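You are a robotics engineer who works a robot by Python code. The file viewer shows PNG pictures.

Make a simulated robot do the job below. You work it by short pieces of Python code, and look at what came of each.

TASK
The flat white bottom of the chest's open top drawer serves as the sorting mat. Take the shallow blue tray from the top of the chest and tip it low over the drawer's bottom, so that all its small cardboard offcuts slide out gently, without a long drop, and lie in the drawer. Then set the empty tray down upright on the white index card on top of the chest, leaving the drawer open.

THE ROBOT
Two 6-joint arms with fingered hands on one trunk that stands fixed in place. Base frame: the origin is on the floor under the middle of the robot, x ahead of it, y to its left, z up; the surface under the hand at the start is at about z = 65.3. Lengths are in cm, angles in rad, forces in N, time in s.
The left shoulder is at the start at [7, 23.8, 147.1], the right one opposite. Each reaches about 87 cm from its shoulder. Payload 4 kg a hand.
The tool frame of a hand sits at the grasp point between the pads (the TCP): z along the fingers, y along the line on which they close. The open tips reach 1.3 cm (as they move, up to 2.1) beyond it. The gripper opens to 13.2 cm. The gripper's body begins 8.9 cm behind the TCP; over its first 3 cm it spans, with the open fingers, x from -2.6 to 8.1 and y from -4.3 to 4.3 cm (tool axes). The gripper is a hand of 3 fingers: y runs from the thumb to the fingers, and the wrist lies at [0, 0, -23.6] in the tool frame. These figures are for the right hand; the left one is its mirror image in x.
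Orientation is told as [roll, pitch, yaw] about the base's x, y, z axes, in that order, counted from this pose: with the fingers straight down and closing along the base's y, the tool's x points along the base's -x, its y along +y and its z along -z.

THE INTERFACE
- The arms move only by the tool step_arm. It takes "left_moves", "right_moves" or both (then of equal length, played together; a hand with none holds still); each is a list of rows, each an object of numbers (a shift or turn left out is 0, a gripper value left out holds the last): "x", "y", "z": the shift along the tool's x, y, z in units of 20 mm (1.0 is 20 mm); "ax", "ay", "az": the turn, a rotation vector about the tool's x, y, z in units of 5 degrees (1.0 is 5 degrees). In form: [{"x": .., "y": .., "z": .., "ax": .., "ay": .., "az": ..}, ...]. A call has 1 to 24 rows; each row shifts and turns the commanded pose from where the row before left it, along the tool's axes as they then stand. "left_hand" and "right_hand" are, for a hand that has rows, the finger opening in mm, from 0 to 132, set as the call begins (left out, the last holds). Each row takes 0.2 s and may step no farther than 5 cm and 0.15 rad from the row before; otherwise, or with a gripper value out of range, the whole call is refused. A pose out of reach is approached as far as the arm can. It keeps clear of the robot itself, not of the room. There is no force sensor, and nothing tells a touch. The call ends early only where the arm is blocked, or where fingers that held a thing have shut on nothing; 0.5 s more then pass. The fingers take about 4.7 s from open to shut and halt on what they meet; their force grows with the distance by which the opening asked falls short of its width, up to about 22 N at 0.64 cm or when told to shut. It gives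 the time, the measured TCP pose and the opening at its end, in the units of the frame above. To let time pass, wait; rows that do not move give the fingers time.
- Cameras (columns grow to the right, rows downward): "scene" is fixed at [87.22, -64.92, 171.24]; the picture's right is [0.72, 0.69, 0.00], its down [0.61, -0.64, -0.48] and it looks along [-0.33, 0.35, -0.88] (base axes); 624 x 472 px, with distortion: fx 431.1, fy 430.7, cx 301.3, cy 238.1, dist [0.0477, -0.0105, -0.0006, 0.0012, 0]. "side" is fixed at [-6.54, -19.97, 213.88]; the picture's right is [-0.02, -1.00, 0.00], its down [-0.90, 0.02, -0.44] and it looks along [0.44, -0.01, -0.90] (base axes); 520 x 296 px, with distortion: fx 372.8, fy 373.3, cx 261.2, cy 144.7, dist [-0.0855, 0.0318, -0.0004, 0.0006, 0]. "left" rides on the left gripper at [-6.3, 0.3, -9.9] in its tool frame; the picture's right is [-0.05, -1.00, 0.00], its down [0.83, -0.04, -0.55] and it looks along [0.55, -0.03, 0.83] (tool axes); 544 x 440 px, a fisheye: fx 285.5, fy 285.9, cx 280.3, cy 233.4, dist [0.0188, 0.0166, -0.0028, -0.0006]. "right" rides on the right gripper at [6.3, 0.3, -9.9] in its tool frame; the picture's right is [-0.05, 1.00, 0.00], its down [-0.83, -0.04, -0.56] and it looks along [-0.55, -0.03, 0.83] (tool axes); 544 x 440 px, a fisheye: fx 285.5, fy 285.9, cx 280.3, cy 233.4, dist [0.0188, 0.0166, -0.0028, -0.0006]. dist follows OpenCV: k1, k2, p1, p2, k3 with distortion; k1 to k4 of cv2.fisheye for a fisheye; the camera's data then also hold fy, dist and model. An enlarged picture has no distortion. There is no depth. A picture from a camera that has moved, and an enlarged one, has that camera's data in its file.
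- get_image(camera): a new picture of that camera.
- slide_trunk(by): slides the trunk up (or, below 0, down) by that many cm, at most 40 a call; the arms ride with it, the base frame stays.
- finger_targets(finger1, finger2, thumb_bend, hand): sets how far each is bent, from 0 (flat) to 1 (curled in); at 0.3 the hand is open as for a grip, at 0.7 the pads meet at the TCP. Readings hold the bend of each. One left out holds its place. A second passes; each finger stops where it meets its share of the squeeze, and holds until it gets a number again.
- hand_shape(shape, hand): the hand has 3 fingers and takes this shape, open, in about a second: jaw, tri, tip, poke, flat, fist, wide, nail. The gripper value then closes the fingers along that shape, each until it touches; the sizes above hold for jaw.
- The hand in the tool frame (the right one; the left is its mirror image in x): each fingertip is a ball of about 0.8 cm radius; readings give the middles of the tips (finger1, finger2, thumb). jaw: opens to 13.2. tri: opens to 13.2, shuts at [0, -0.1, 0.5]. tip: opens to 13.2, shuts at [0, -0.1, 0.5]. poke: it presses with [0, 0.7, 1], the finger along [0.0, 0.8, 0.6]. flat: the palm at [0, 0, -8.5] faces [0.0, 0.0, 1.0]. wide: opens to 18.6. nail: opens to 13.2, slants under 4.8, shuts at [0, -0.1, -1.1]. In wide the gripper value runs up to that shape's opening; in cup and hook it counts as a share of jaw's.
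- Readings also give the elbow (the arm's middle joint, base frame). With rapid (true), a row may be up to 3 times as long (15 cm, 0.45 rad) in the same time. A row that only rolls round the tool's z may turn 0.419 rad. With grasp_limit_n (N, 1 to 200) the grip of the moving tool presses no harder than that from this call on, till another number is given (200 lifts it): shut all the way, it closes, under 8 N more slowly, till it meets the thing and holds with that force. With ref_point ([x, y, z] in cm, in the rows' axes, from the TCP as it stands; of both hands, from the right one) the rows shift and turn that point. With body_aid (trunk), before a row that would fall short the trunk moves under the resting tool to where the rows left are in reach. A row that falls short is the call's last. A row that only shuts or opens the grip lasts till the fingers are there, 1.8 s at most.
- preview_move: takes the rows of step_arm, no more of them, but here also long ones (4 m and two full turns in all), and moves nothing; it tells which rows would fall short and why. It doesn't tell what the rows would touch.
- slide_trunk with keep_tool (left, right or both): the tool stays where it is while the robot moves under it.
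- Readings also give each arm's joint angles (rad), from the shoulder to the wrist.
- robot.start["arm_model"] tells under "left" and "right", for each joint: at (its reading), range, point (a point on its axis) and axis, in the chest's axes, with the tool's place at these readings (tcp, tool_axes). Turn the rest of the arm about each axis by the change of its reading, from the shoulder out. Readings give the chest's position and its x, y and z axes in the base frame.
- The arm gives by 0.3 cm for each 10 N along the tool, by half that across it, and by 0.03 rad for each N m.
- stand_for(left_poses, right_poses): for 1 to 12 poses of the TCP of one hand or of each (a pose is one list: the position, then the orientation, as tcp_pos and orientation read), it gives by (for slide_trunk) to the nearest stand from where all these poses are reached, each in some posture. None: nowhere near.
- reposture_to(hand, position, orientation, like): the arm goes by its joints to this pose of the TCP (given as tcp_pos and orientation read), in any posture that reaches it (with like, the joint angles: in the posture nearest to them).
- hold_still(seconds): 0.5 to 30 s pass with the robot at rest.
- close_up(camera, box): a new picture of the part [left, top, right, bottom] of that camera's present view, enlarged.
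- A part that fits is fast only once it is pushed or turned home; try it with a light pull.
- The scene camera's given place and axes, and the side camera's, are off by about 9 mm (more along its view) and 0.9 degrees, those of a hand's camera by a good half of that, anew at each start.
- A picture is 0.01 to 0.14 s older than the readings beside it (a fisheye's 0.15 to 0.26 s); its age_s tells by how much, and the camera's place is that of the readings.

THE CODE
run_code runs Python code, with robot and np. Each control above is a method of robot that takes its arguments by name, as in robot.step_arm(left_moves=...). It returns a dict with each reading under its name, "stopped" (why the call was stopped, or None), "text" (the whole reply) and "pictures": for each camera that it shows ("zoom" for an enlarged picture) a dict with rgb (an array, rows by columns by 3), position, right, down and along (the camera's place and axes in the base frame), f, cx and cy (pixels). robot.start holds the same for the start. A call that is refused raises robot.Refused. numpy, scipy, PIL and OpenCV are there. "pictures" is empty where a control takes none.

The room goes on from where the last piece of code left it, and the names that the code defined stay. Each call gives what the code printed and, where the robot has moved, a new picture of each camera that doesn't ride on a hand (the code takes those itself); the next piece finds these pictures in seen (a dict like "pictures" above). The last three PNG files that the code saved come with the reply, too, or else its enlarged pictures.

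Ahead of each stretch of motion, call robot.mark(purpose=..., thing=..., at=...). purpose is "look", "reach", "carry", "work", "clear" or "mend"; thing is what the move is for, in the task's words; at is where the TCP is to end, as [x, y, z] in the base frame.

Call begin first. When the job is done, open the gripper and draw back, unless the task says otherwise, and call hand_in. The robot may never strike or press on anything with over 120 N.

Request:
begin()

```text
The code runs in /workdir/runs/start0.
time_s: 0.0
left_tcp_pos: [54.46, 23.6, 101.99]
left_orientation: [0.001, 0.001, 0.0]
left_finger_gap: 13.19
left_shape: jaw
left_bend: [0.3, 0.3, 0.3]
left_fingertips: [[-1.26, 7.33, 0.54], [1.17, 7.42, 0.48], [0.0, -7.51, 0.35]]
left_joint angles: [0.433, 0.0, 0.0, 1.436, 0.0, -1.869, 1.571]
left_elbow: [23.05, 23.86, 119.54]
right_tcp_pos: [34.56, -52.62, 101.85]
right_orientation: [0.002, 0.001, -0.001]
right_finger_gap: 13.22
right_shape: jaw
right_bend: [0.3, 0.3, 0.3]
right_fingertips: [[1.16, 7.45, 0.55], [-1.26, 7.41, 0.51], [-0.03, -7.42, 0.35]]
right_joint angles: [-0.606, 1.497, 0.0, 1.768, 1.365, -0.993, -1.335]
right_elbow: [8.08, -55.69, 143.81]
trunk travel left (down, up): [-91.7, 2.3]
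chest position: [0.26, -0.2, 147.02]
chest axes: [[1.0, 0.0, -0.0021], [0.0, 1.0, 0.0012], [0.0021, -0.0012, 1.0]]
at 0 s; pictures: scene, side
```

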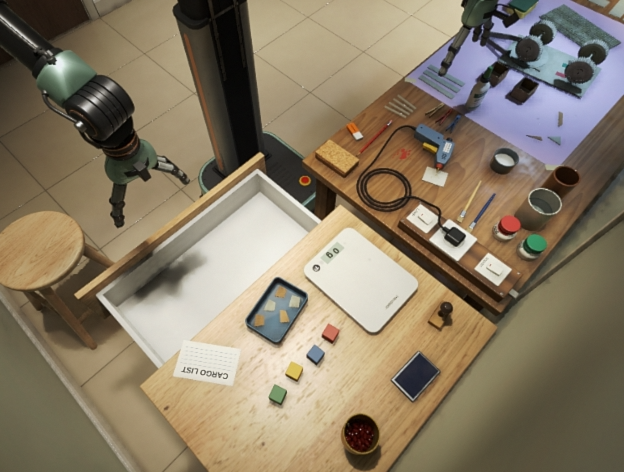

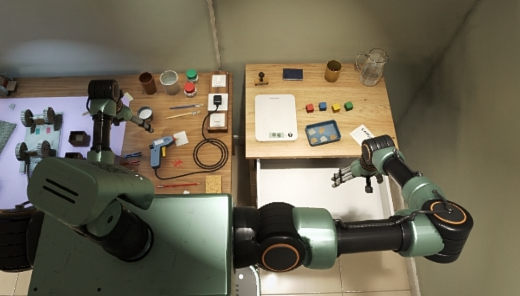

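```python
import json
from PIL import Image
print({k:v for k,v in robot.start.items() if k not in('pictures','text')})
for k,p in robot.start['pictures'].items():
    print(k,{a:b for a,b in p.items() if a!='rgb'})
z1=robot.close_up(camera='scene',box=[225,260,335,360])
z2=robot.close_up(camera='side',box=[285,95,385,165])
z3=robot.close_up(camera='scene',box=[60,130,360,420])
print({a:b for a,b in z1['pictures']['zoom'].items() if a!='rgb'}, z1['pictures']['zoom']['rgb'].shape)
```

```text
{'stopped': None, 'time_s': 0.0, 'left_tcp_pos': [54.46, 23.6, 101.99], 'left_orientation': [0.001, 0.001, 0.0], 'left_finger_gap': 13.19, 'left_shape': 'jaw', 'left_bend': [0.3, 0.3, 0.3], 'left_fingertips': [[-1.26, 7.33, 0.54], [1.17, 7.42, 0.48], [0.0, -7.51, 0.35]], 'left_joint angles': [0.433, 0.0, 0.0, 1.436, 0.0, -1.869, 1.571], 'left_elbow': [23.05, 23.86, 119.54], 'right_tcp_pos': [34.56, -52.62, 101.85], 'right_orientation': [0.002, 0.001, -0.001], 'right_finger_gap': 13.22, 'right_shape': 'jaw', 'right_bend': [0.3, 0.3, 0.3], 'right_fingertips': [[1.16, 7.45, 0.55], [-1.26, 7.41, 0.51], [-0.03, -7.42, 0.35]], 'right_joint angles': [-0.606, 1.497, 0.0, 1.768, 1.365, -0.993, -1.335], 'right_elbow': [8.08, -55.69, 143.81], 'trunk travel left (down, up)': [-91.7, 2.3], 'chest position': [0.26, -0.2, 147.02], 'chest axes': [[1.0, 0.0, -0.0021], [0.0, 1.0, 0.0012], [0.0021, -0.0012, 1.0]], 'arm_model': {'left': {'at': [0.43319, 0.0007, 0.0, 1.43658, 0.0007, -1.86855, 1.57045], 'range': [[-1.15192, 2.96706], [-0.40143, 2.56563], [0.0, 0.0], [0.03491, 2.51327], [-2.86234, 2.86234], [-2.00713, 2.00713], [-3.00197, 3.00197]], 'point': [[6.69, 16.96, 0.04], [6.69, 23.94, 0.03], [10.74, 23.94, -8.69], [22.92, 23.93, -27.77], [33.45, 23.94, -27.64], [53.93, 23.94, -21.28], [53.95, 23.94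, -26.78]], 'axis': [[0.0, -1.0, 0.0012], [0.9067, 0.0005, 0.4217], [0.0, 0.0, 0.0], [0.0003, -1.0, 0.0005], [-0.955, -0.0004, -0.2965], [0.0001, -1.0, 0.0012], [-0.0032, 0.0012, 1.0]], 'slides': [False, False, False, False, False, False, False], 'tcp': [54.01, 23.92, -44.91], 'tool_axes': [[-1.0, 0.0003, -0.0032], [0.0003, 1.0, -0.0012], [0.0032, -0.0012, -1.0]]}, 'right': {'at': [-0.60493, 1.49732, 0.0, 1.76767, 1.36572, -0.99239, -1.3357], 'range': [[-1.15192, 2.96706], [-0.40143, 2.56563], [0.0, 0.0], [0.03491, 2.51327], [-2.86234, 2.86234], [-2.00713, 2.00713], [-3.00197, 3.00197]], 'point': [[6.69, -16.61, 0.08], [6.69, -23.59, 0.09], [6.29, -33.18, -0.48], [7.82, -55.56, -3.51], [16.41, -56.53, -9.51], [33.92, -52.36, -21.19], [33.93, -52.36, -26.69]], 'axis': [[0.0, -1.0, 0.0012], [-0.8237, 0.0007, 0.567], [0.0, 0.0, 0.0], [0.5655, -0.0724, 0.8216], [0.8159, 0.1945, -0.5445], [0.233, -0.9725, 0.0019], [0.003, -0.0012, -1.0]], 'slides': [False, False, False, False, False, False, False], 'tcp': [33.99, -52.39, -44.83], 'tool_axes': [[-1.0, 0.0, -0.003], [0.0, 1.0, -0.0012], [0.003, -0.0012, -1.0]]}}}
scene {'position': array([ 87.22, -64.92, 171.24]), 'right': array([0.7244, 0.6894, 0.    ]), 'down': array([ 0.6052, -0.6359, -0.4789]), 'along': array([-0.3302,  0.3469, -0.8779]), 'f': 431.1, 'cx': 301.3, 'cy': 238.1, 'fy': 430.7, 'dist': array([ 0.0477, -0.0105, -0.0006,  0.0012,  0.    ]), 'model': 'radial', 'age_s': 0.027}
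right {'position': array([ 28.13, -52.25, 111.74]), 'right': array([0.051 , 0.9987, 0.0011]), 'down': array([ 0.8325, -0.0432,  0.5523]), 'along': array([ 0.5516, -0.0273, -0.8337]), 'f': 285.5, 'cx': 280.3, 'cy': 233.4, 'fy': 285.9, 'dist': array([ 0.0188,  0.0166, -0.0028, -0.0006]), 'model': 'fisheye', 'age_s': 0.188}
left {'position': array([ 60.73,  24.  , 111.85]), 'right': array([ 5.070e-02, -9.988e-01, -8.000e-04]), 'down': array([-0.8297, -0.0426,  0.5567]), 'along': array([-0.556 , -0.0276, -0.8308]), 'f': 285.5, 'cx': 280.3, 'cy': 233.4, 'fy': 285.9, 'dist': array([ 0.0188,  0.0166, -0.0028, -0.0006]), 'model': 'fisheye', 'age_s': 0.221}
side {'position': array([ -6.54, -19.97, 213.88]), 'right': array([-0.0191, -0.9998,  0.    ]), 'down': array([-0.8992,  0.0172, -0.4373]), 'along': array([ 0.4372, -0.0083, -0.8993]), 'f': 372.8, 'cx': 261.2, 'cy': 144.7, 'fy': 373.3, 'dist': array([-0.0855,  0.0318, -0.0004,  0.0006,  0.    ]), 'model': 'radial', 'age_s': 0.027}
{'position': array([ 87.22, -64.92, 171.24]), 'right': array([0.7244, 0.6894, 0.    ]), 'down': array([ 0.6052, -0.6359, -0.4789]), 'along': array([-0.3302,  0.3469, -0.8779]), 'f': 2037.6, 'cx': 412.6, 'cy': -103.7, 'age_s': 0.027} (471, 624, 3)
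at 0 s; pictures: 002_zoom.png, 003_zoom.png, 004_zoom.png
```

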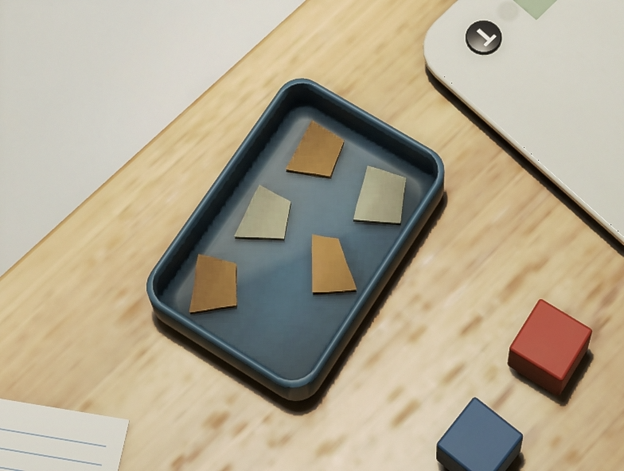

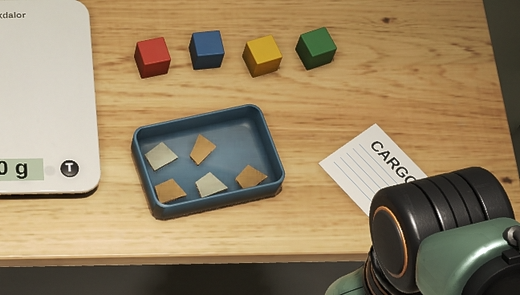

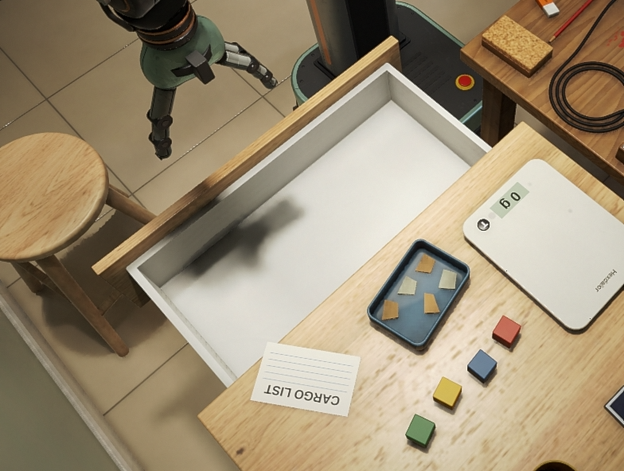

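```python
import cv2
r0=robot.get_image(camera='right')['pictures']['right']
Image.fromarray(r0['rgb']).resize((1088,880),Image.LANCZOS).save('r0.png')
S0=robot.start['pictures']['scene']; D0=robot.start['pictures']['side']
Image.fromarray(S0['rgb']).resize((1248,944),Image.LANCZOS).save('s0.png')
z4=robot.close_up(camera='side',box=[230,50,450,290])
Z4=z4['pictures']['zoom']
print({a:b for a,b in Z4.items() if a!='rgb'},Z4['rgb'].shape)
Image.fromarray(D0['rgb']).resize((1560,888),Image.LANCZOS).save('d0.png')
Z1=z1['pictures']['zoom'];Z2=z2['pictures']['zoom'];Z3=z3['pictures']['zoom']
```

```text
{'position': array([ -6.54, -19.97, 213.88]), 'right': array([-0.0191, -0.9998,  0.    ]), 'down': array([-0.8992,  0.0172, -0.4373]), 'along': array([ 0.4372, -0.0083, -0.8993]), 'f': 446.4, 'cx': 182.3, 'cy': 115.9, 'age_s': 0.027} (295, 520, 3)
at 0 s; pictures: r0.png, s0.png, d0.png
```

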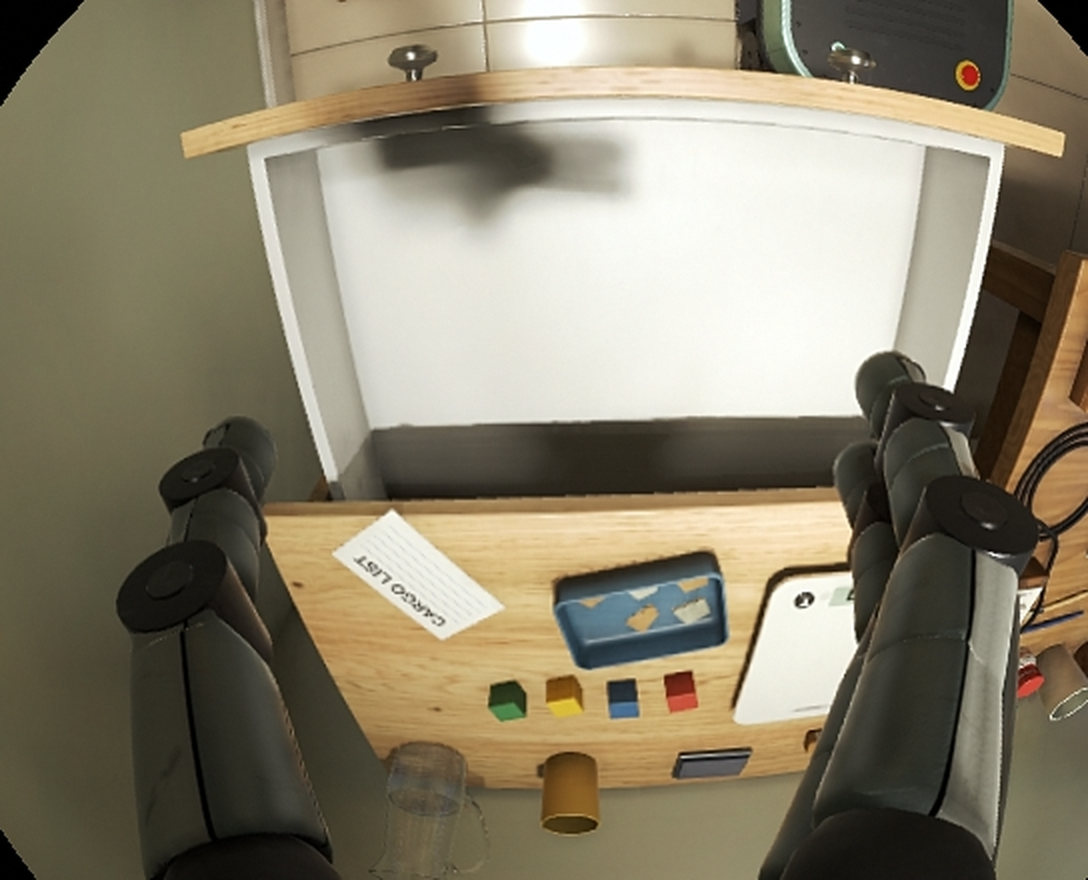

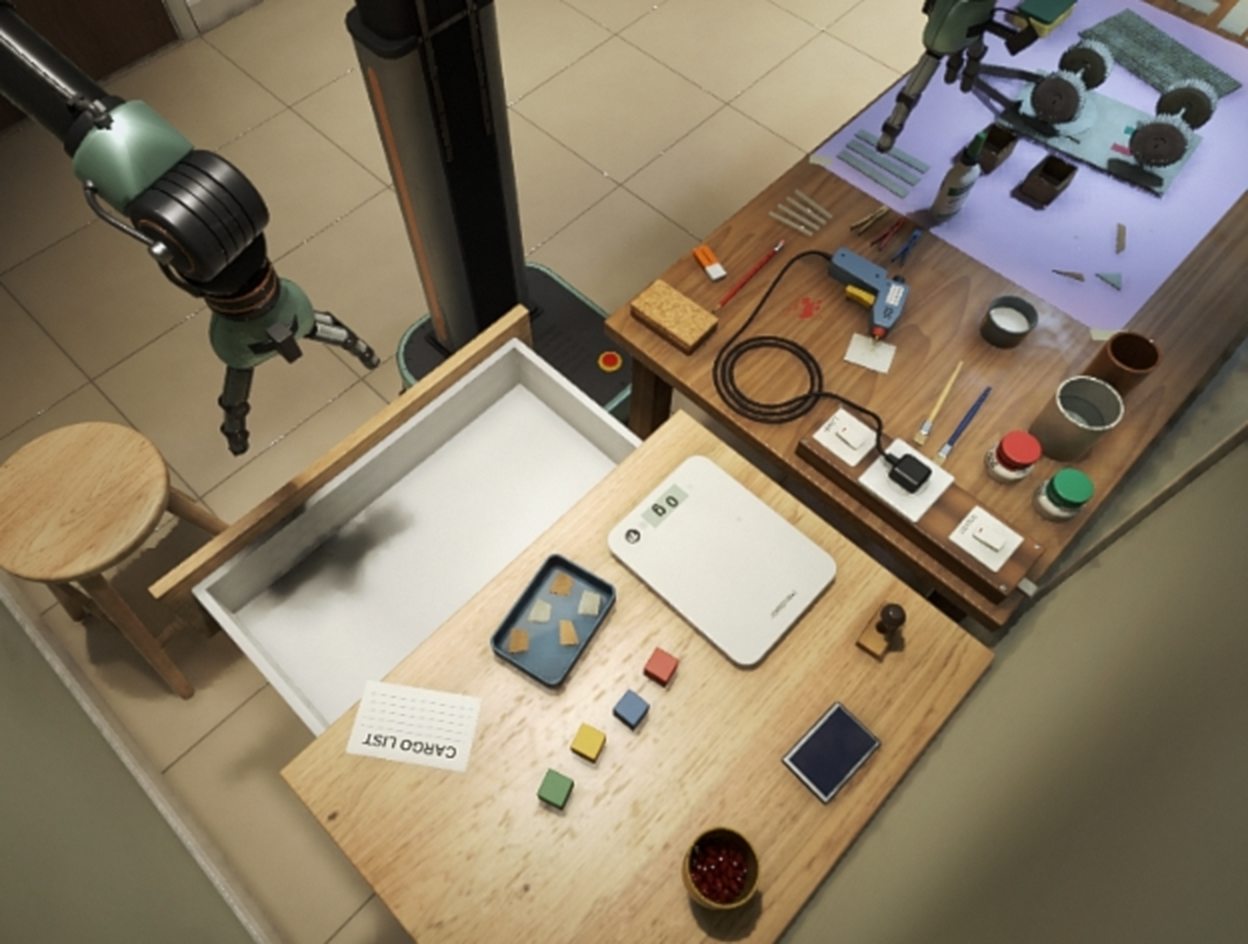

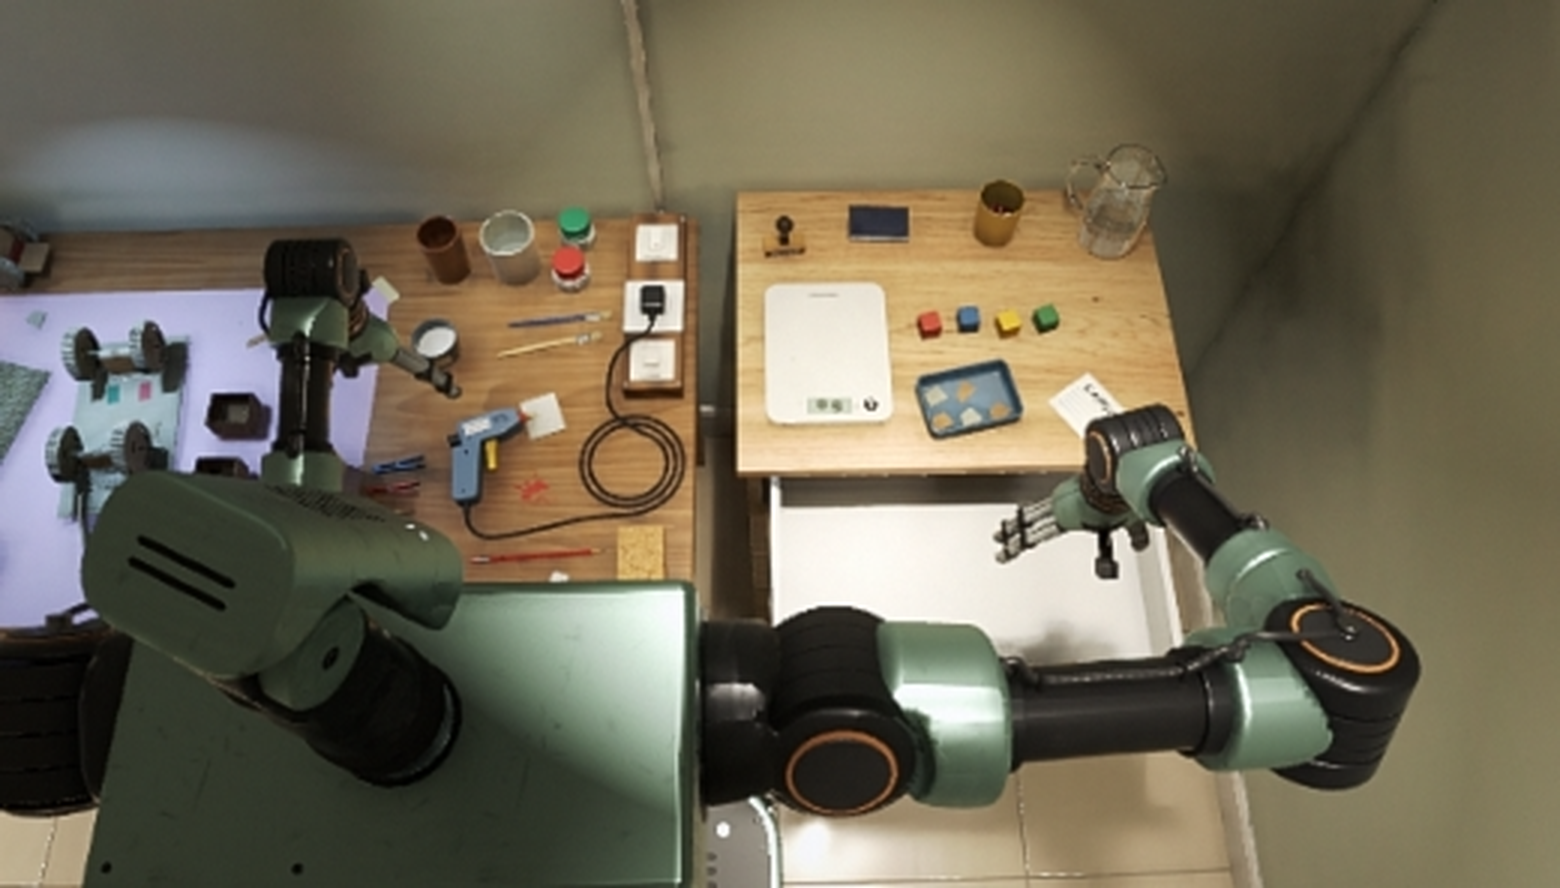

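```python
def ray(p,u,v):
    K=np.array([[p['f'],0,p['cx']],[0,p.get('fy',p['f']),p['cy']],[0,0,1.]])
    pt=np.array([[[u,v]]],float)
    m=p.get('model')
    if m=='fisheye': n=cv2.fisheye.undistortPoints(pt,K,np.array(p['dist'],float))[0,0]
    elif m=='radial': n=cv2.undistortPoints(pt,K,np.array(p['dist'],float))[0,0]
    else: n=np.array([(u-p['cx'])/p['f'],(v-p['cy'])/p['f']])
    d=n[0]*np.array(p['right'])+n[1]*np.array(p['down'])+np.array(p['along'])
    return np.array(p['position'],float),d/np.linalg.norm(d)
def proj(p,X):
    X=np.atleast_2d(np.array(X,float))-np.array(p['position'])
    R=np.array([p['right'],p['down'],p['along']],float)
    c=X@R.T
    K=np.array([[p['f'],0,p['cx']],[0,p.get('fy',p['f']),p['cy']],[0,0,1.]])
    m=p.get('model')
    if m=='fisheye': return cv2.fisheye.projectPoints(c[None],np.zeros(3),np.zeros(3),K,np.array(p['dist'],float))[0][0]
    d=np.array(p['dist'],float) if m=='radial' else np.zeros(5)
    return cv2.projectPoints(c,np.zeros(3),np.zeros(3),K,d)[0][:,0]
def tri(*obs):
    A=np.zeros((3,3));b=np.zeros(3);rs=[]
    for p,u,v in obs:
        o,d=ray(p,u,v);M=np.eye(3)-np.outer(d,d);A+=M;b+=M@o;rs.append((o,M))
    X=np.linalg.solve(A,b)
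    return X.round(2),[round(float(np.linalg.norm(M@(X-o))),2) for o,M in rs]
def onz(p,u,v,z):
    o,d=ray(p,u,v);return (o+d*(z-o[2])/d[2]).round(2)
def s2(u,v):return (S0,u/2-.25,v/2-.25)
def r2(u,v):return (r0,u/2-.25,v/2-.25)
def d3(u,v):return (D0,u/3-.33,v/3-.33)
print('card corners')
print(tri(s2(368,681),r2(392,511)))
print(tri(s2(481,697),r2(504,607),d3(1049,401)))
print(tri(s2(466,771),r2(443,639),d3(1088,374)))
print(tri(s2(346,753),r2(333,553)))
print('chest corners')
print(tri(s2(682,410),d3(737,470)))
print(tri(s2(993,655),d3(737,192)))
print('drawer bottom corners')
print(tri(s2(519,382),r2(925,146)))
print(tri(s2(233,613),r2(317,149)))
print('drawer top corners')
print(tri(s2(515,339),r2(1003,145)))
print(tri(s2(193,590),r2(248,146)))
print('front top')
print(tri(s2(159,596),r2(186,157)),tri(s2(150,589),r2(182,133)),tri(s2(528,313),r2(1063,156)))
zr=robot.close_up(camera='right',box=[265,260,380,350]);ZR=zr['pictures']['zoom']
zc=robot.close_up(camera='right',box=[150,240,265,330]);ZC=zc['pictures']['zoom']
zs=robot.close_up(camera='scene',box=[135,320,255,410]);ZS=zs['pictures']['zoom']
```

```text
card corners
(array([ 51.88, -64.7 ,  80.77]), [0.71, 0.71])
(array([ 62.16, -57.5 ,  80.76]), [0.49, 1.08, 0.68])
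(array([ 66.4 , -63.45,  80.52]), [0.42, 1.0, 0.63])
(array([ 55.95, -70.74,  80.55]), [0.61, 0.61])
chest corners
(array([ 53.53, -14.96,  79.95]), [0.12, 0.12])
(array([ 98.54, -15.29,  79.96]), [0.59, 0.59])
drawer bottom corners
(array([ 27.51, -20.51,  65.23]), [0.48, 0.48])
(array([ 27.57, -70.43,  67.36]), [0.53, 0.53])
drawer top corners
(array([ 26.41, -19.09,  73.59]), [0.24, 0.24])
(array([ 26.63, -71.55,  75.95]), [0.61, 0.61])
front top
(array([ 26.46, -74.28,  79.11]), [0.61, 0.61]) (array([ 24.88, -74.48,  78.86]), [0.56, 0.56]) (array([ 26.34, -16.08,  76.9 ]), [0.01, 0.01])
at 0 s; pictures: 007_zoom.png, 008_zoom.png, 009_zoom.png
```

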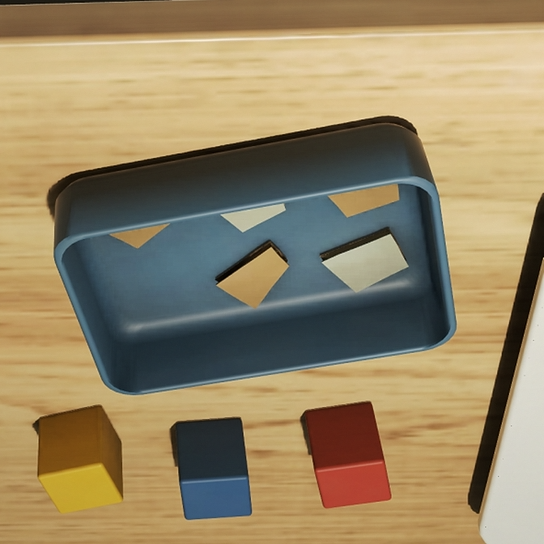

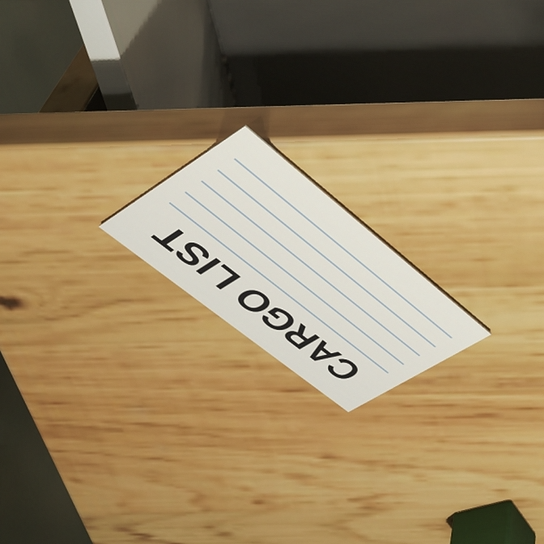

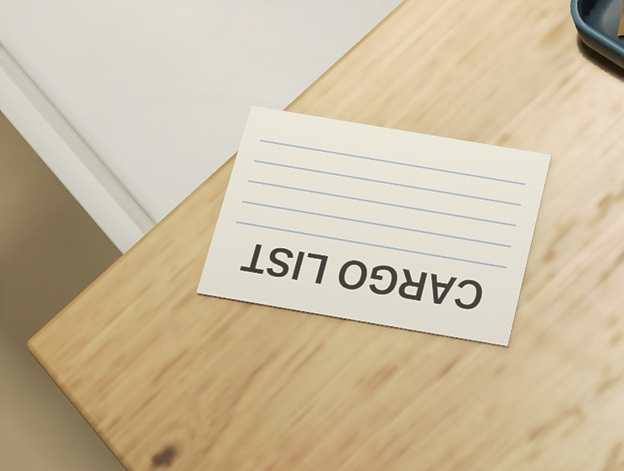

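```python
from scipy.spatial.transform import Rotation as Rot
from PIL import ImageDraw
R0=np.diag([-1.,1,-1])
def Rof(o): return Rot.from_euler('xyz',o).as_matrix()@R0
def oof(R): return Rot.from_matrix(R@R0.T).as_euler('xyz')
st=robot.start
def tips(s,h='right'):
    return np.array(s[h+'_tcp_pos'])+np.array(s[h+'_fingertips'])@Rof(s[h+'_orientation']).T
TR=tips(st);TL=tips(st,'left')
print(TR,TL)
def zoom(cam,box): return robot.close_up(camera=cam,box=box)['pictures']['zoom']
def over(p,pts,name=None,sc=1,col='red',r=3):
    im=Image.fromarray(p['rgb']);
    if sc!=1: im=im.resize((im.width*sc,im.height*sc),Image.LANCZOS)
    d=ImageDraw.Draw(im)
    for u,v in proj(p,pts):
        u=(u+.5)*sc-.5;v=(v+.5)*sc-.5
        d.ellipse([u-r,v-r,u+r,v+r],outline=col)
    if name: im.save(name)
    return im
A1=zoom('scene',[95,150,205,235]);A2=zoom('side',[320,155,400,200]);A3=zoom('scene',[420,10,520,90])
over(A1,TR,'a1.png',2);over(A2,TR,'a2.png',2);over(A3,TL,'a3.png',2)
```

```text
[[ 33.40691715 -45.16775809 101.31606136]
 [ 35.82691457 -45.21025803 101.35356126]
 [ 34.58221585 -60.03931109 101.48513089]] [[ 55.7194667   30.93053633 101.45607054]
 [ 53.28952801  31.02047629 101.51859047]
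 [ 54.45964249  16.09035375 101.63249036]]
at 0 s; pictures: a1.png, a2.png, a3.png
```

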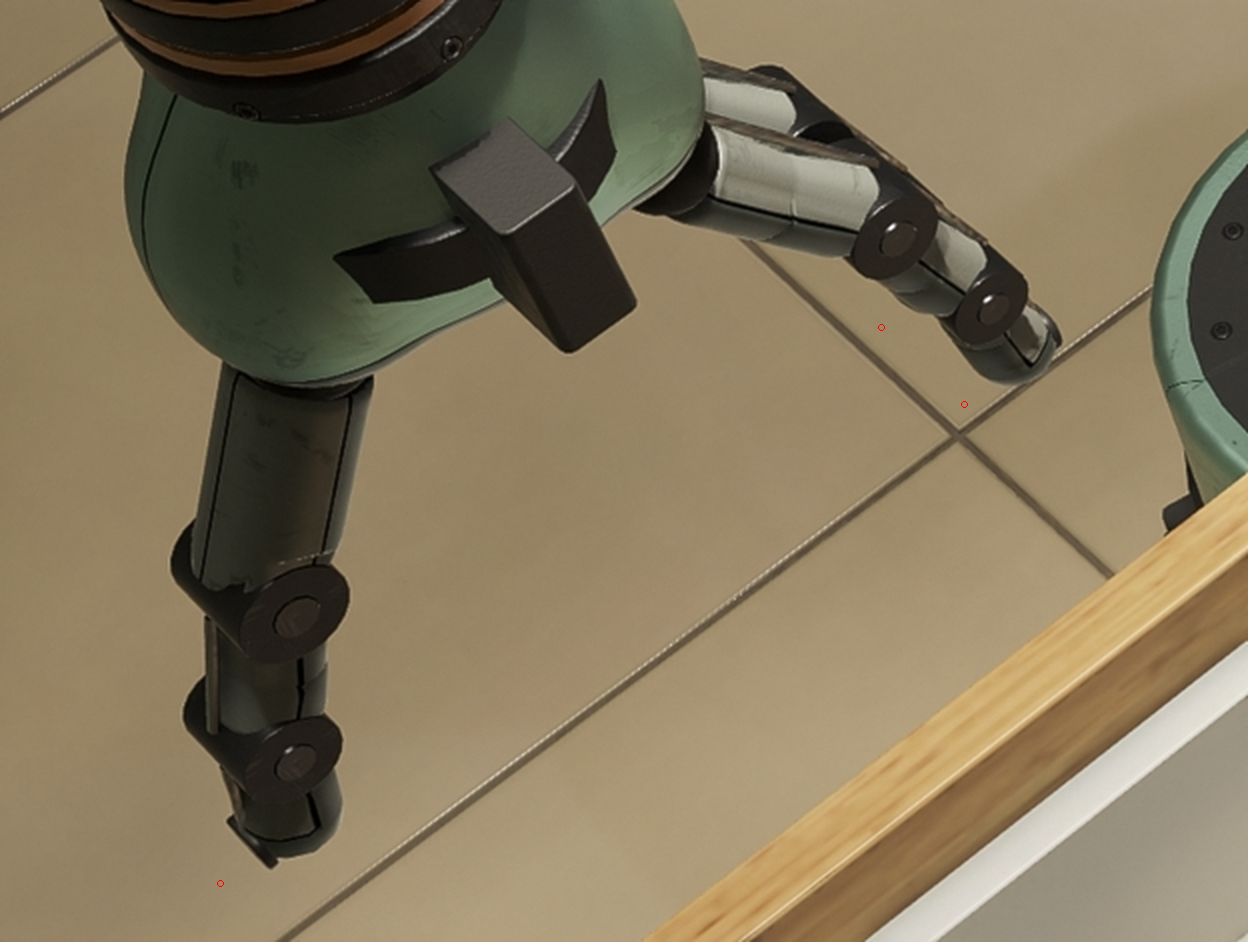

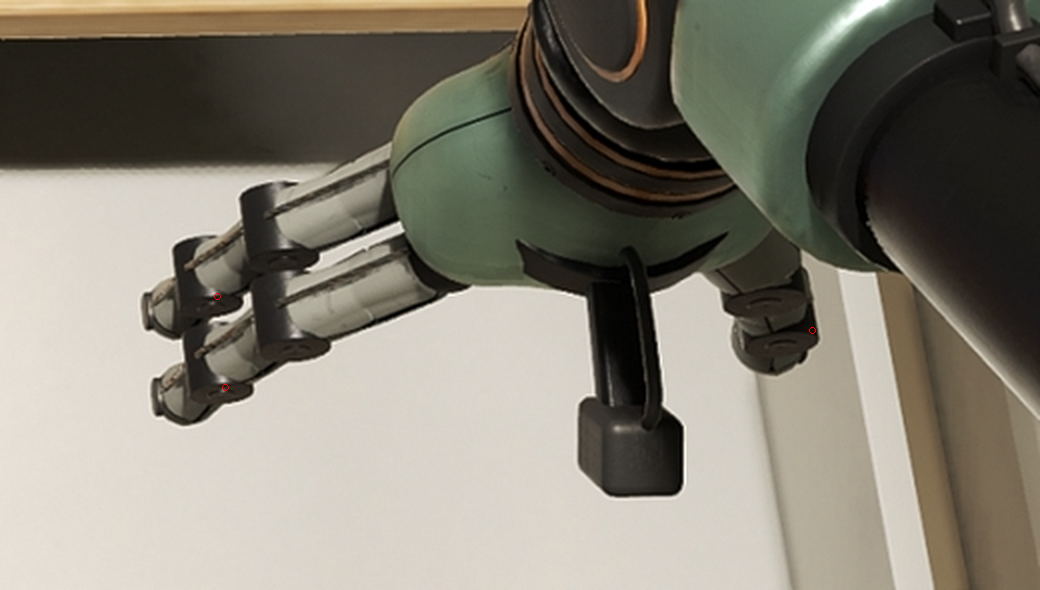

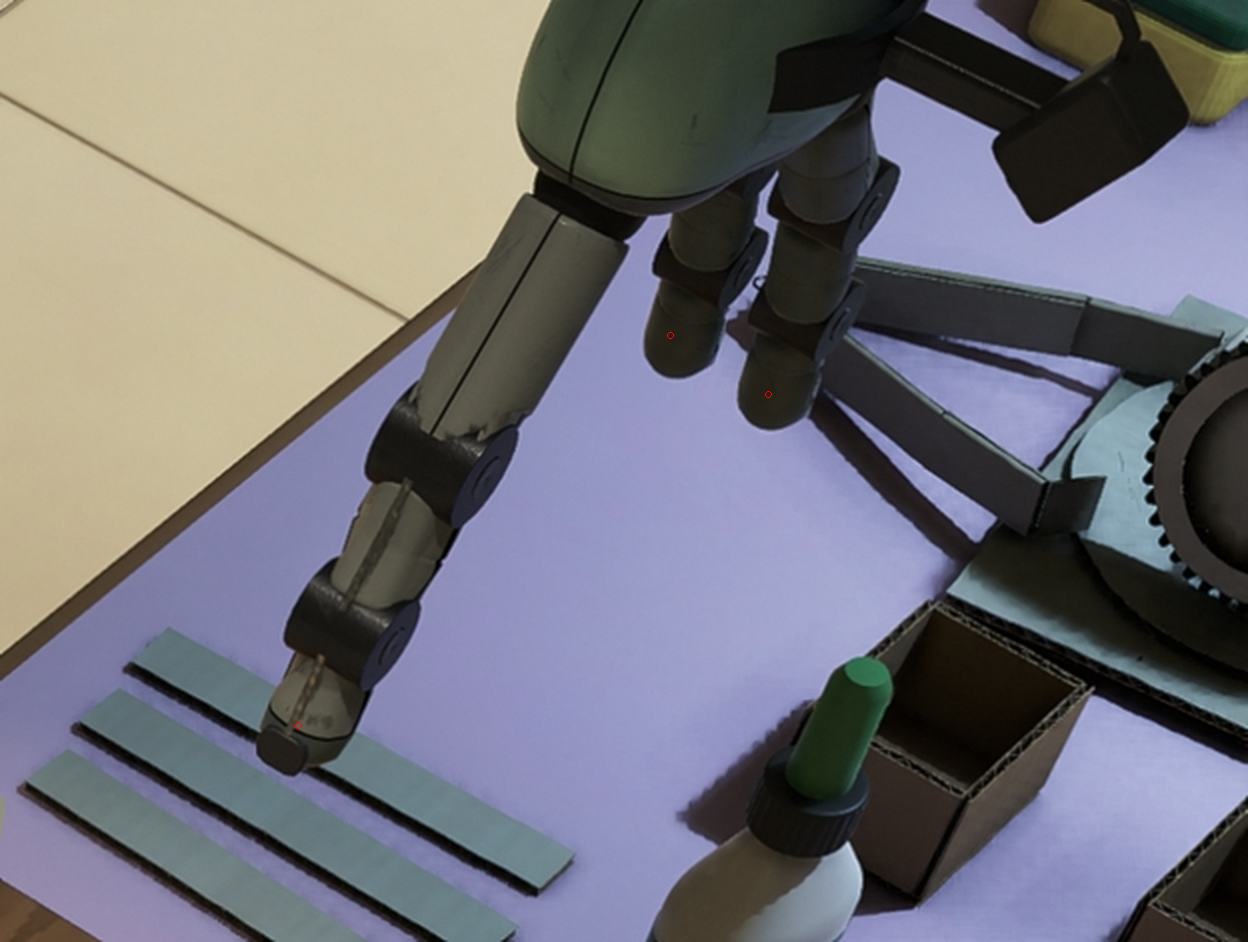

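```python
B1=zoom('scene',[225,140,325,215]);B2=zoom('scene',[65,265,165,340])
B3=zoom('right',[440,40,540,120]);B4=zoom('right',[85,35,185,115])
B5=zoom('side',[235,135,315,180]);B6=zoom('scene',[295,180,395,255])
def cat(ps,name):
    h=max(p['rgb'].shape[0] for p in ps);w=sum(p['rgb'].shape[1] for p in ps)
    im=Image.new('RGB',(w,h));x=0
    for p in ps: im.paste(Image.fromarray(p['rgb']),(x,0));x+=p['rgb'].shape[1]
    im.save(name);print(name,[p['rgb'].shape for p in ps])
cat([B1,B3],'b1.png');cat([B2,B4],'b2.png');cat([B6,B5],'b3.png')
print(proj(r0,TR)*2)
```

```text
b1.png [(471, 624, 3), (544, 544, 3)]
b2.png [(471, 624, 3), (544, 544, 3)]
b3.png [(471, 624, 3), (295, 520, 3)]
[[887.67580737 392.18197226]
 [863.88417178 481.8440435 ]
 [247.52364488 468.65736264]]
at 0 s; pictures: b1.png, b2.png, b3.png
```

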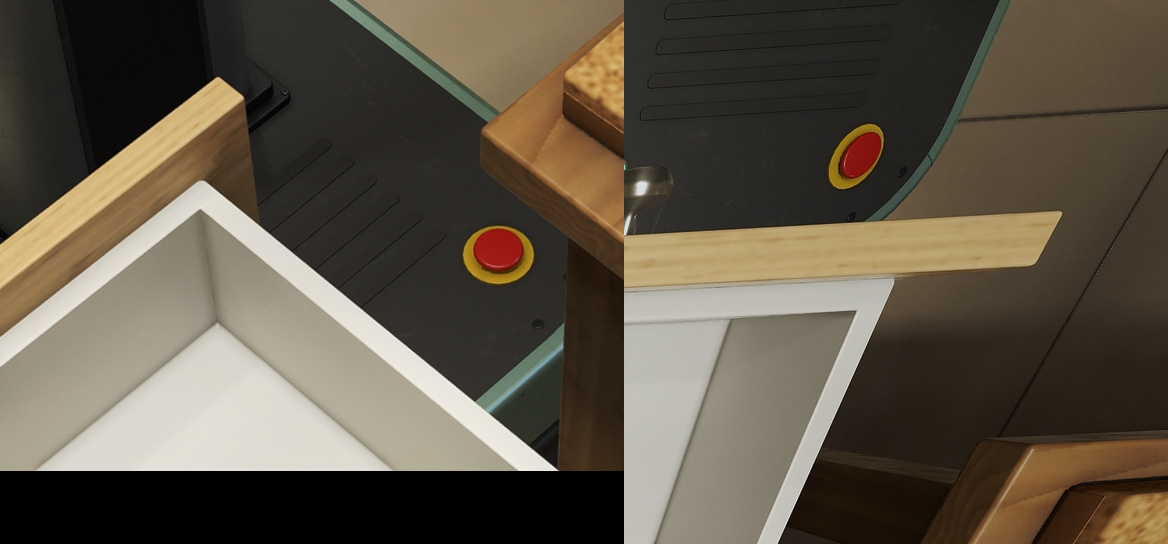

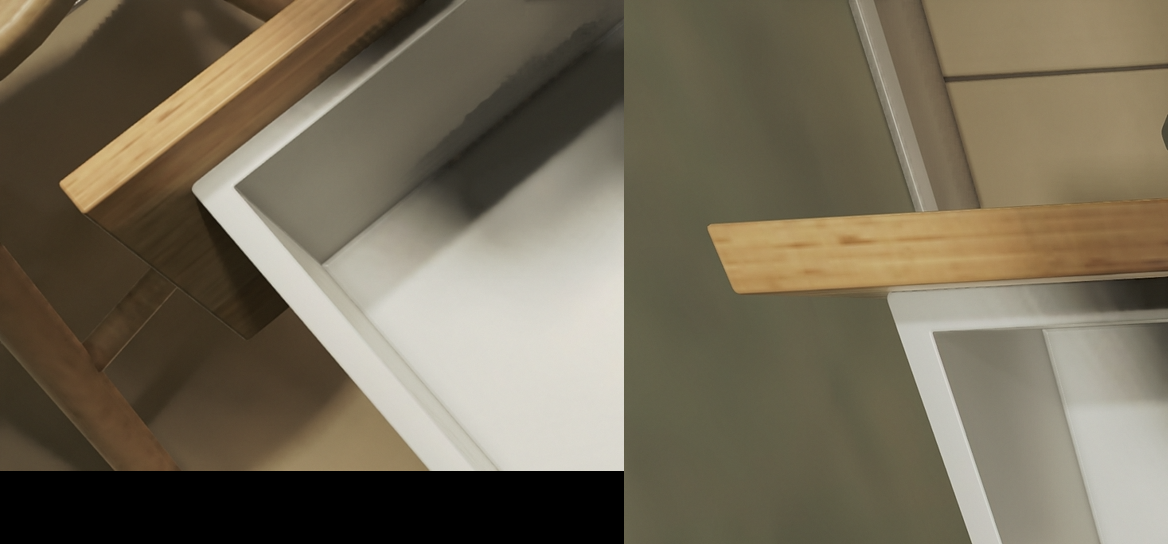

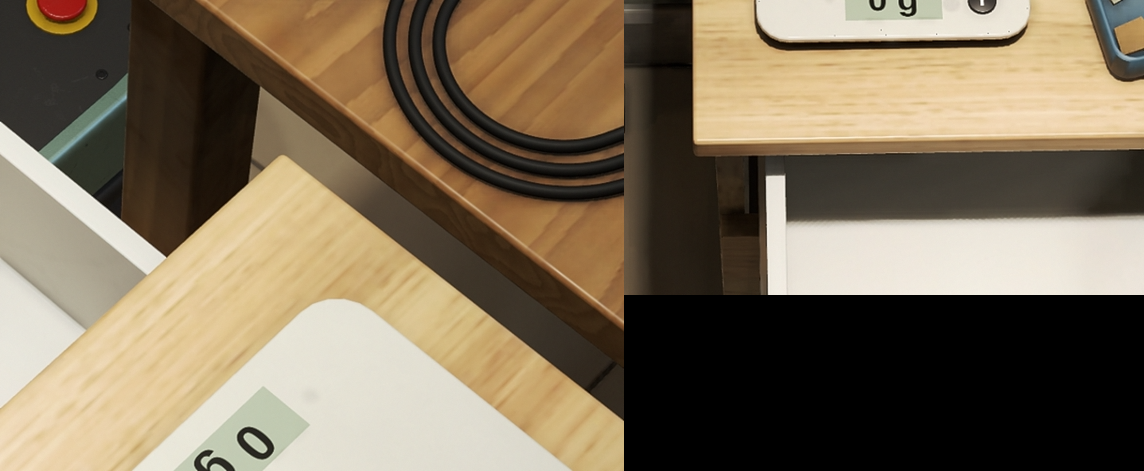

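```python
from scipy.optimize import least_squares
F1=zoom('right',[400,165,490,270]);F2=zoom('right',[70,190,160,280]);A4=zoom('side',[105,100,185,145])
im=Image.new('RGB',(1088,544));im.paste(over(F1,TR),(0,0));im.paste(over(F2,TR),(544,0));im.save('f.png')
over(A4,TL,'a4.png',2)
Image.fromarray(Z1['rgb']).resize((1248,942),Image.LANCZOS).save('z1.png')
```

```text
at 0 s; pictures: f.png, a4.png, z1.png
```

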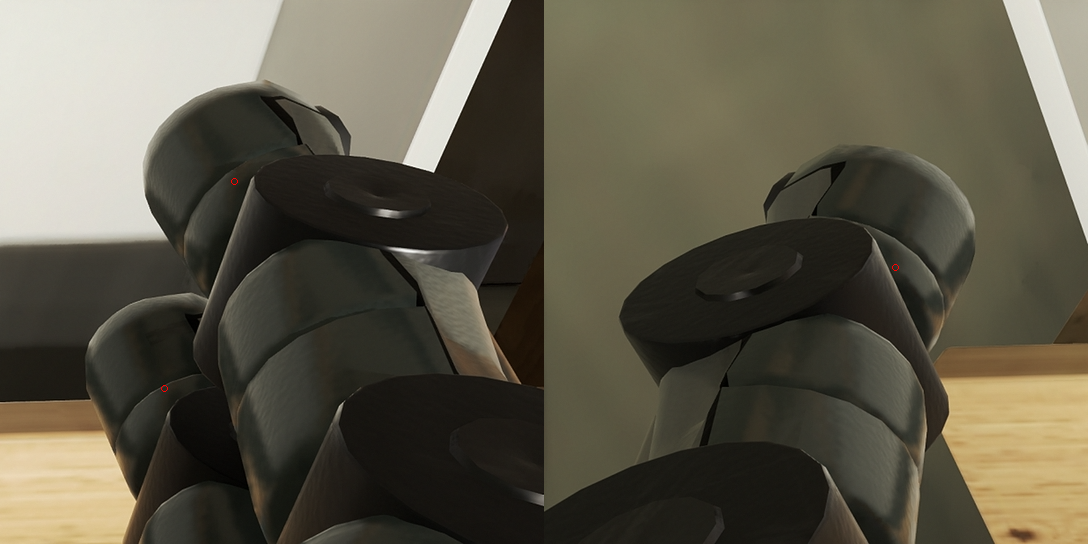

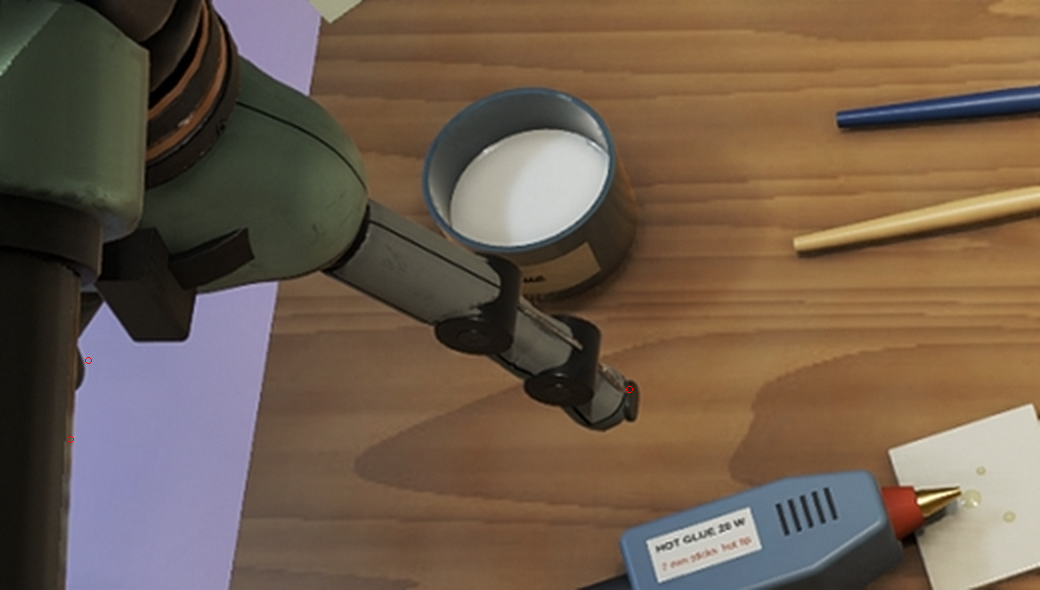

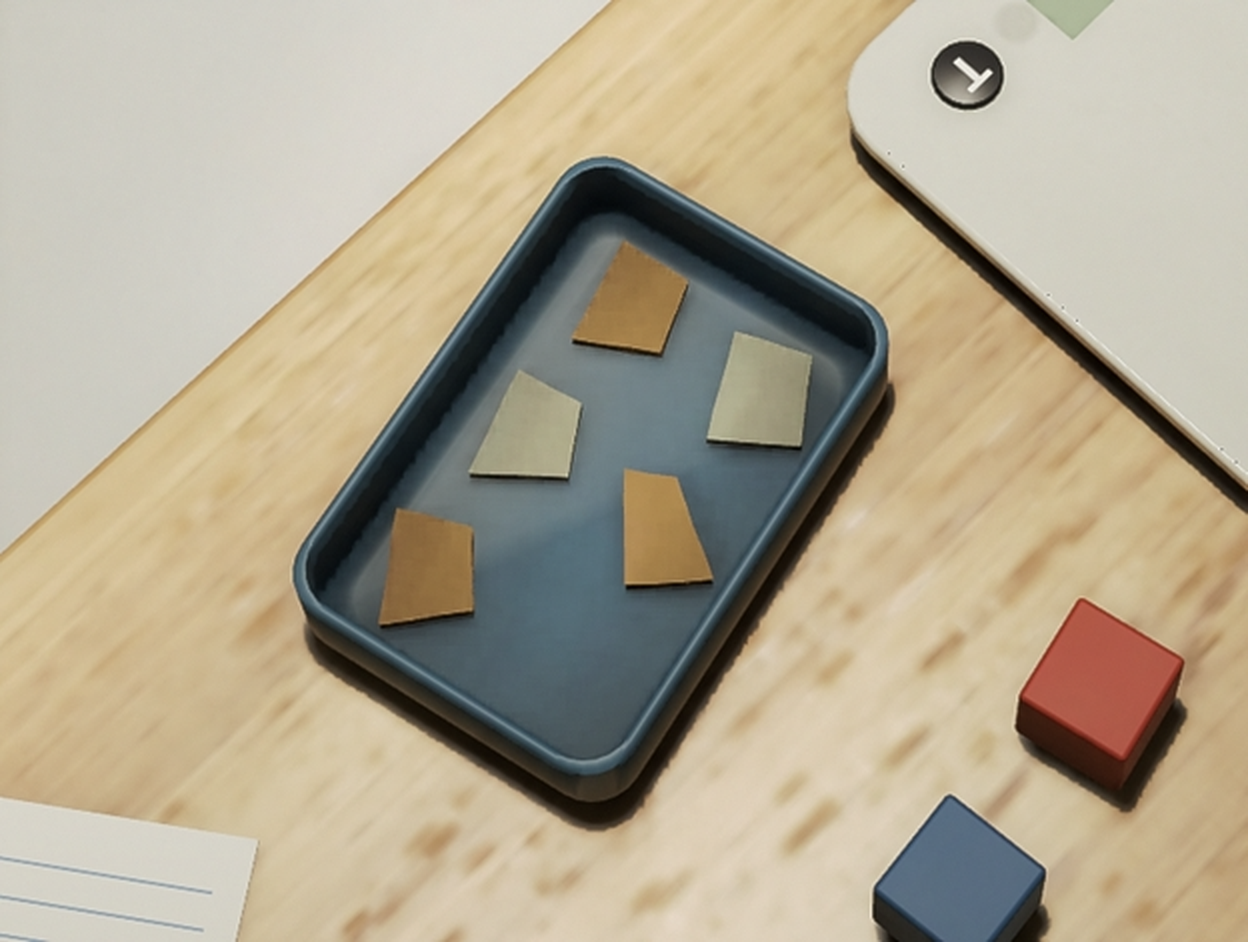

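```python
def h(p,u,v):return (p,u/2-.25,v/2-.25)
for p in [S0,Z1,Z3,ZS,A1,A3,B1,B2,B6]: p['cam']=0
for p in [D0,Z2,Z4,A2,A4,B5]: p['cam']=1
Rt0=Rof(st['right_orientation'])
for p in [r0,ZR,ZC,B3,B4,F1,F2]: p['cam']=2;p['Rt']=Rt0
CC=np.zeros((3,6))
def cor(p,C=None):
    C=CC if C is None else C
    c=C[p['cam']];t=c[:3];w=c[3:]
    if p['cam']==2: t=p['Rt']@t;w=p['Rt']@w
    R=Rot.from_rotvec(w).as_matrix();q=dict(p)
    q['position']=np.array(p['position'])+t
    for k in('right','down','along'):q[k]=R@np.array(p[k])
    return q
known=[(h(A1,290,810),TR[2],.12),(h(A1,1010,340),TR[1],.12),(h(A2,170,308),TR[1],.12),(h(A2,182,395),TR[0],.12),(h(A2,765,342),TR[2],.12),
 (h(A3,310,722),TL[2],.2),(h(A3,778,392),TL[0],.2),(h(A3,681,341),TL[1],.2),(h(A4,601,399),TL[2],.2),
 ((F1,243,181),TR[0],.1),((F1,170,378),TR[1],.1),((F2,328,248),TR[2],.1)]
P={
'cA':[(ZS,251,105),(ZC,247,126)],'cB':[(ZS,551,154),(ZC,491,333),(Z2,319,163)],'cC':[(ZS,509,346),(ZC,349,411),(Z2,376,123)],'cD':[(ZS,197,293),(ZC,100,224)],
'o1':[h(Z1,736,332),(ZR,390,233),(Z2,154,170)],'o2':[h(Z1,811,354),(ZR,409,267),(Z2,145,154)],'o3':[h(Z1,800,445),(ZR,356,292),(Z2,161,142)],'o4':[h(Z1,708,439),(ZR,322,262),(Z2,178,157)],
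'r1':[h(Z1,1082,598),(ZR,384,459),(Z2,139,65)],'r2':[h(Z1,1185,661),(ZR,391,499),(Z2,135,41)],'r3':[h(Z1,1123,759),(ZR,324,508),(Z2,163,37)],'r4':[h(Z1,1019,696),(ZR,316,467),(Z2,169,61)],
'fL1':[(B1,219,76),(B3,1063-624,211)],'fL2':[(B1,244,97),(B3,1035-624,265)],'dL':[(B1,200,209),(B3,856-624,310)],
'fR1':[(B2,59,183),(B4,707-624,224)],'fR2':[(B2,82,212),(B4,735-624,294)],'dR':[(B2,234,186),(B4,932-624,331)],
'stop':[(B1,498,247),(B3,863-624,155)],
'kL':[(B6,282,155),(B5,694-624,143)],'kLf':[s2(993,655),d3(737,192)],
'T':[h(Z1,967,74),(Z2,70,168),r2(804,600)],
'gj':[s2(1071,486),d3(574,219)],
}
names=list(P)
raw=lambda o:(o[0],)+ray(*o)
KN=[(raw(o),X,s) for o,X,s in known];PP={n:[raw(o) for o in P[n]] for n in names}
def rres(o,X,C):
    p,o0,d0=o;c=C[p['cam']];t=c[:3];w=c[3:]
    if p['cam']==2: t=p['Rt']@t;w=p['Rt']@w
    d=Rot.from_rotvec(w).apply(d0);v=X-o0-t
    return v-d*(v@d)
def res(x):
    C=x[:18].reshape(3,6);X=dict(zip(names,x[18:].reshape(-1,3)));r=[]
    for i,(a,b) in enumerate([(.7,.011),(.7,.011),(.35,.007)]): r+=list(C[i,:3]/a)+list(C[i,3:]/b)
    for o,Y,s in KN: r+=list(rres(o,Y,C)/s)
    for n in names:
        for o in PP[n]: r+=list(rres(o,X[n],C)/(.2 if 'model' in o[0] else .06))
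    for a,b in [('cA','cB'),('cB','cC'),('cC','cD'),('fL1','fR1'),('fL2','fR2'),('dL','dR'),('kL','cB'),('kL','kLf')]: r.append((X[a][2]-X[b][2])/.15)
    return np.array(r)
x0=np.r_[np.zeros(18),np.concatenate([tri(*P[n])[0] for n in names])]
so=least_squares(res,x0,loss='soft_l1',f_scale=2)
CC=so.x[:18].reshape(3,6);print(CC.round(4),so.cost)
X=dict(zip(names,so.x[18:].reshape(-1,3)))
for n in names: print(n,X[n].round(2),[round(float(np.linalg.norm(rres(o,X[n],CC))),2) for o in PP[n]])
print([round(float(np.linalg.norm(rres(o,Y,CC))),2) for o,Y,s in KN])
print(np.linalg.norm(X['cA']-X['cB']),np.linalg.norm(X['cC']-X['cB']))
for z in (65,65.3,66,67): print(z,onz(cor(B1),217,323,z),onz(cor(B2),324,265,z))
```

```text
[[ 1.5035e+00 -1.0549e+00  1.2316e+00 -1.6000e-03  5.0000e-04  1.1900e-02]
 [ 2.3900e-01 -8.0040e-01  2.3730e-01 -1.5000e-03  4.0000e-04 -2.1000e-03]
 [-1.6450e-01  9.8400e-02  1.4470e-01  9.2000e-03 -5.2000e-03 -9.7000e-03]] 30.542254460026403
cA [ 52.74 -65.58  80.04] [0.04, 0.04]
cB [ 63.12 -58.34  80.  ] [0.03, 0.02, 0.06]
cC [ 67.52 -64.54  79.95] [0.03, 0.02, 0.05]
cD [ 57.11 -71.83  79.92] [0.01, 0.01]
o1 [ 62.41 -42.25  80.49] [0.02, 0.03, 0.04]
o2 [ 64.11 -41.44  80.62] [0.02, 0.05, 0.06]
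o3 [ 65.49 -43.19  80.5 ] [0.01, 0.02, 0.02]
o4 [ 63.81 -44.63  80.51] [0.02, 0.03, 0.05]
r1 [ 73.13 -41.72  82.36] [0.07, 0.08, 0.33]
r2 [ 75.8  -41.24  82.47] [0.05, 0.02, 0.07]
r3 [ 76.25 -43.95  82.53] [0.05, 0.01, 0.05]
r4 [ 73.6  -44.42  82.35] [0.02, 0.05, 0.06]
fL1 [ 24.78 -17.22  77.2 ] [0.01, 0.01]
fL2 [ 26.54 -17.32  77.33] [0.01, 0.01]
dL [ 27.77 -21.56  74.21] [0.0, 0.01]
fR1 [ 24.89 -76.51  77.18] [0.02, 0.02]
fR2 [ 26.64 -76.49  77.32] [0.02, 0.02]
dR [ 27.85 -72.21  74.22] [0.03, 0.03]
stop [14.4  12.07 25.88] [0.01, 0.01]
kL [ 53.73 -16.12  79.9 ] [0.03, 0.03]
kLf [ 99.3  -16.16  79.91] [0.14, 0.15]
T [ 62.11 -33.98  81.89] [0.05, 0.04, 0.21]
gj [94.53  7.88 80.43] [0.15, 0.15]
[0.09, 0.16, 0.12, 0.07, 0.1, 0.06, 0.1, 0.05, 0.3, 0.05, 0.09, 0.04]
12.653161489417565 7.597760028090262
65 [ 27.65 -21.47  65.  ] [ 27.82 -72.13  65.  ]
65.3 [ 27.82 -21.6   65.3 ] [ 27.99 -72.11  65.3 ]
66 [ 28.22 -21.89  66.  ] [ 28.38 -72.07  66.  ]
67 [ 28.79 -22.3   67.  ] [ 28.95 -72.02  67.  ]
at 0 s; pictures: none, as the robot has not moved
```

```python
ZR2=zoom('right',[270,268,370,342]);ZR2['cam']=2;ZR2['Rt']=Rt0
Z5=zoom('side',[298,115,350,150]);Z5['cam']=1
Image.fromarray(ZR2['rgb']).resize((1088,1088),Image.LANCZOS).save('zr2.png')
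Image.fromarray(Z5['rgb']).resize((1040,590),Image.LANCZOS).save('z5.png')
```

```text
at 0 s; pictures: zr2.png, z5.png
```

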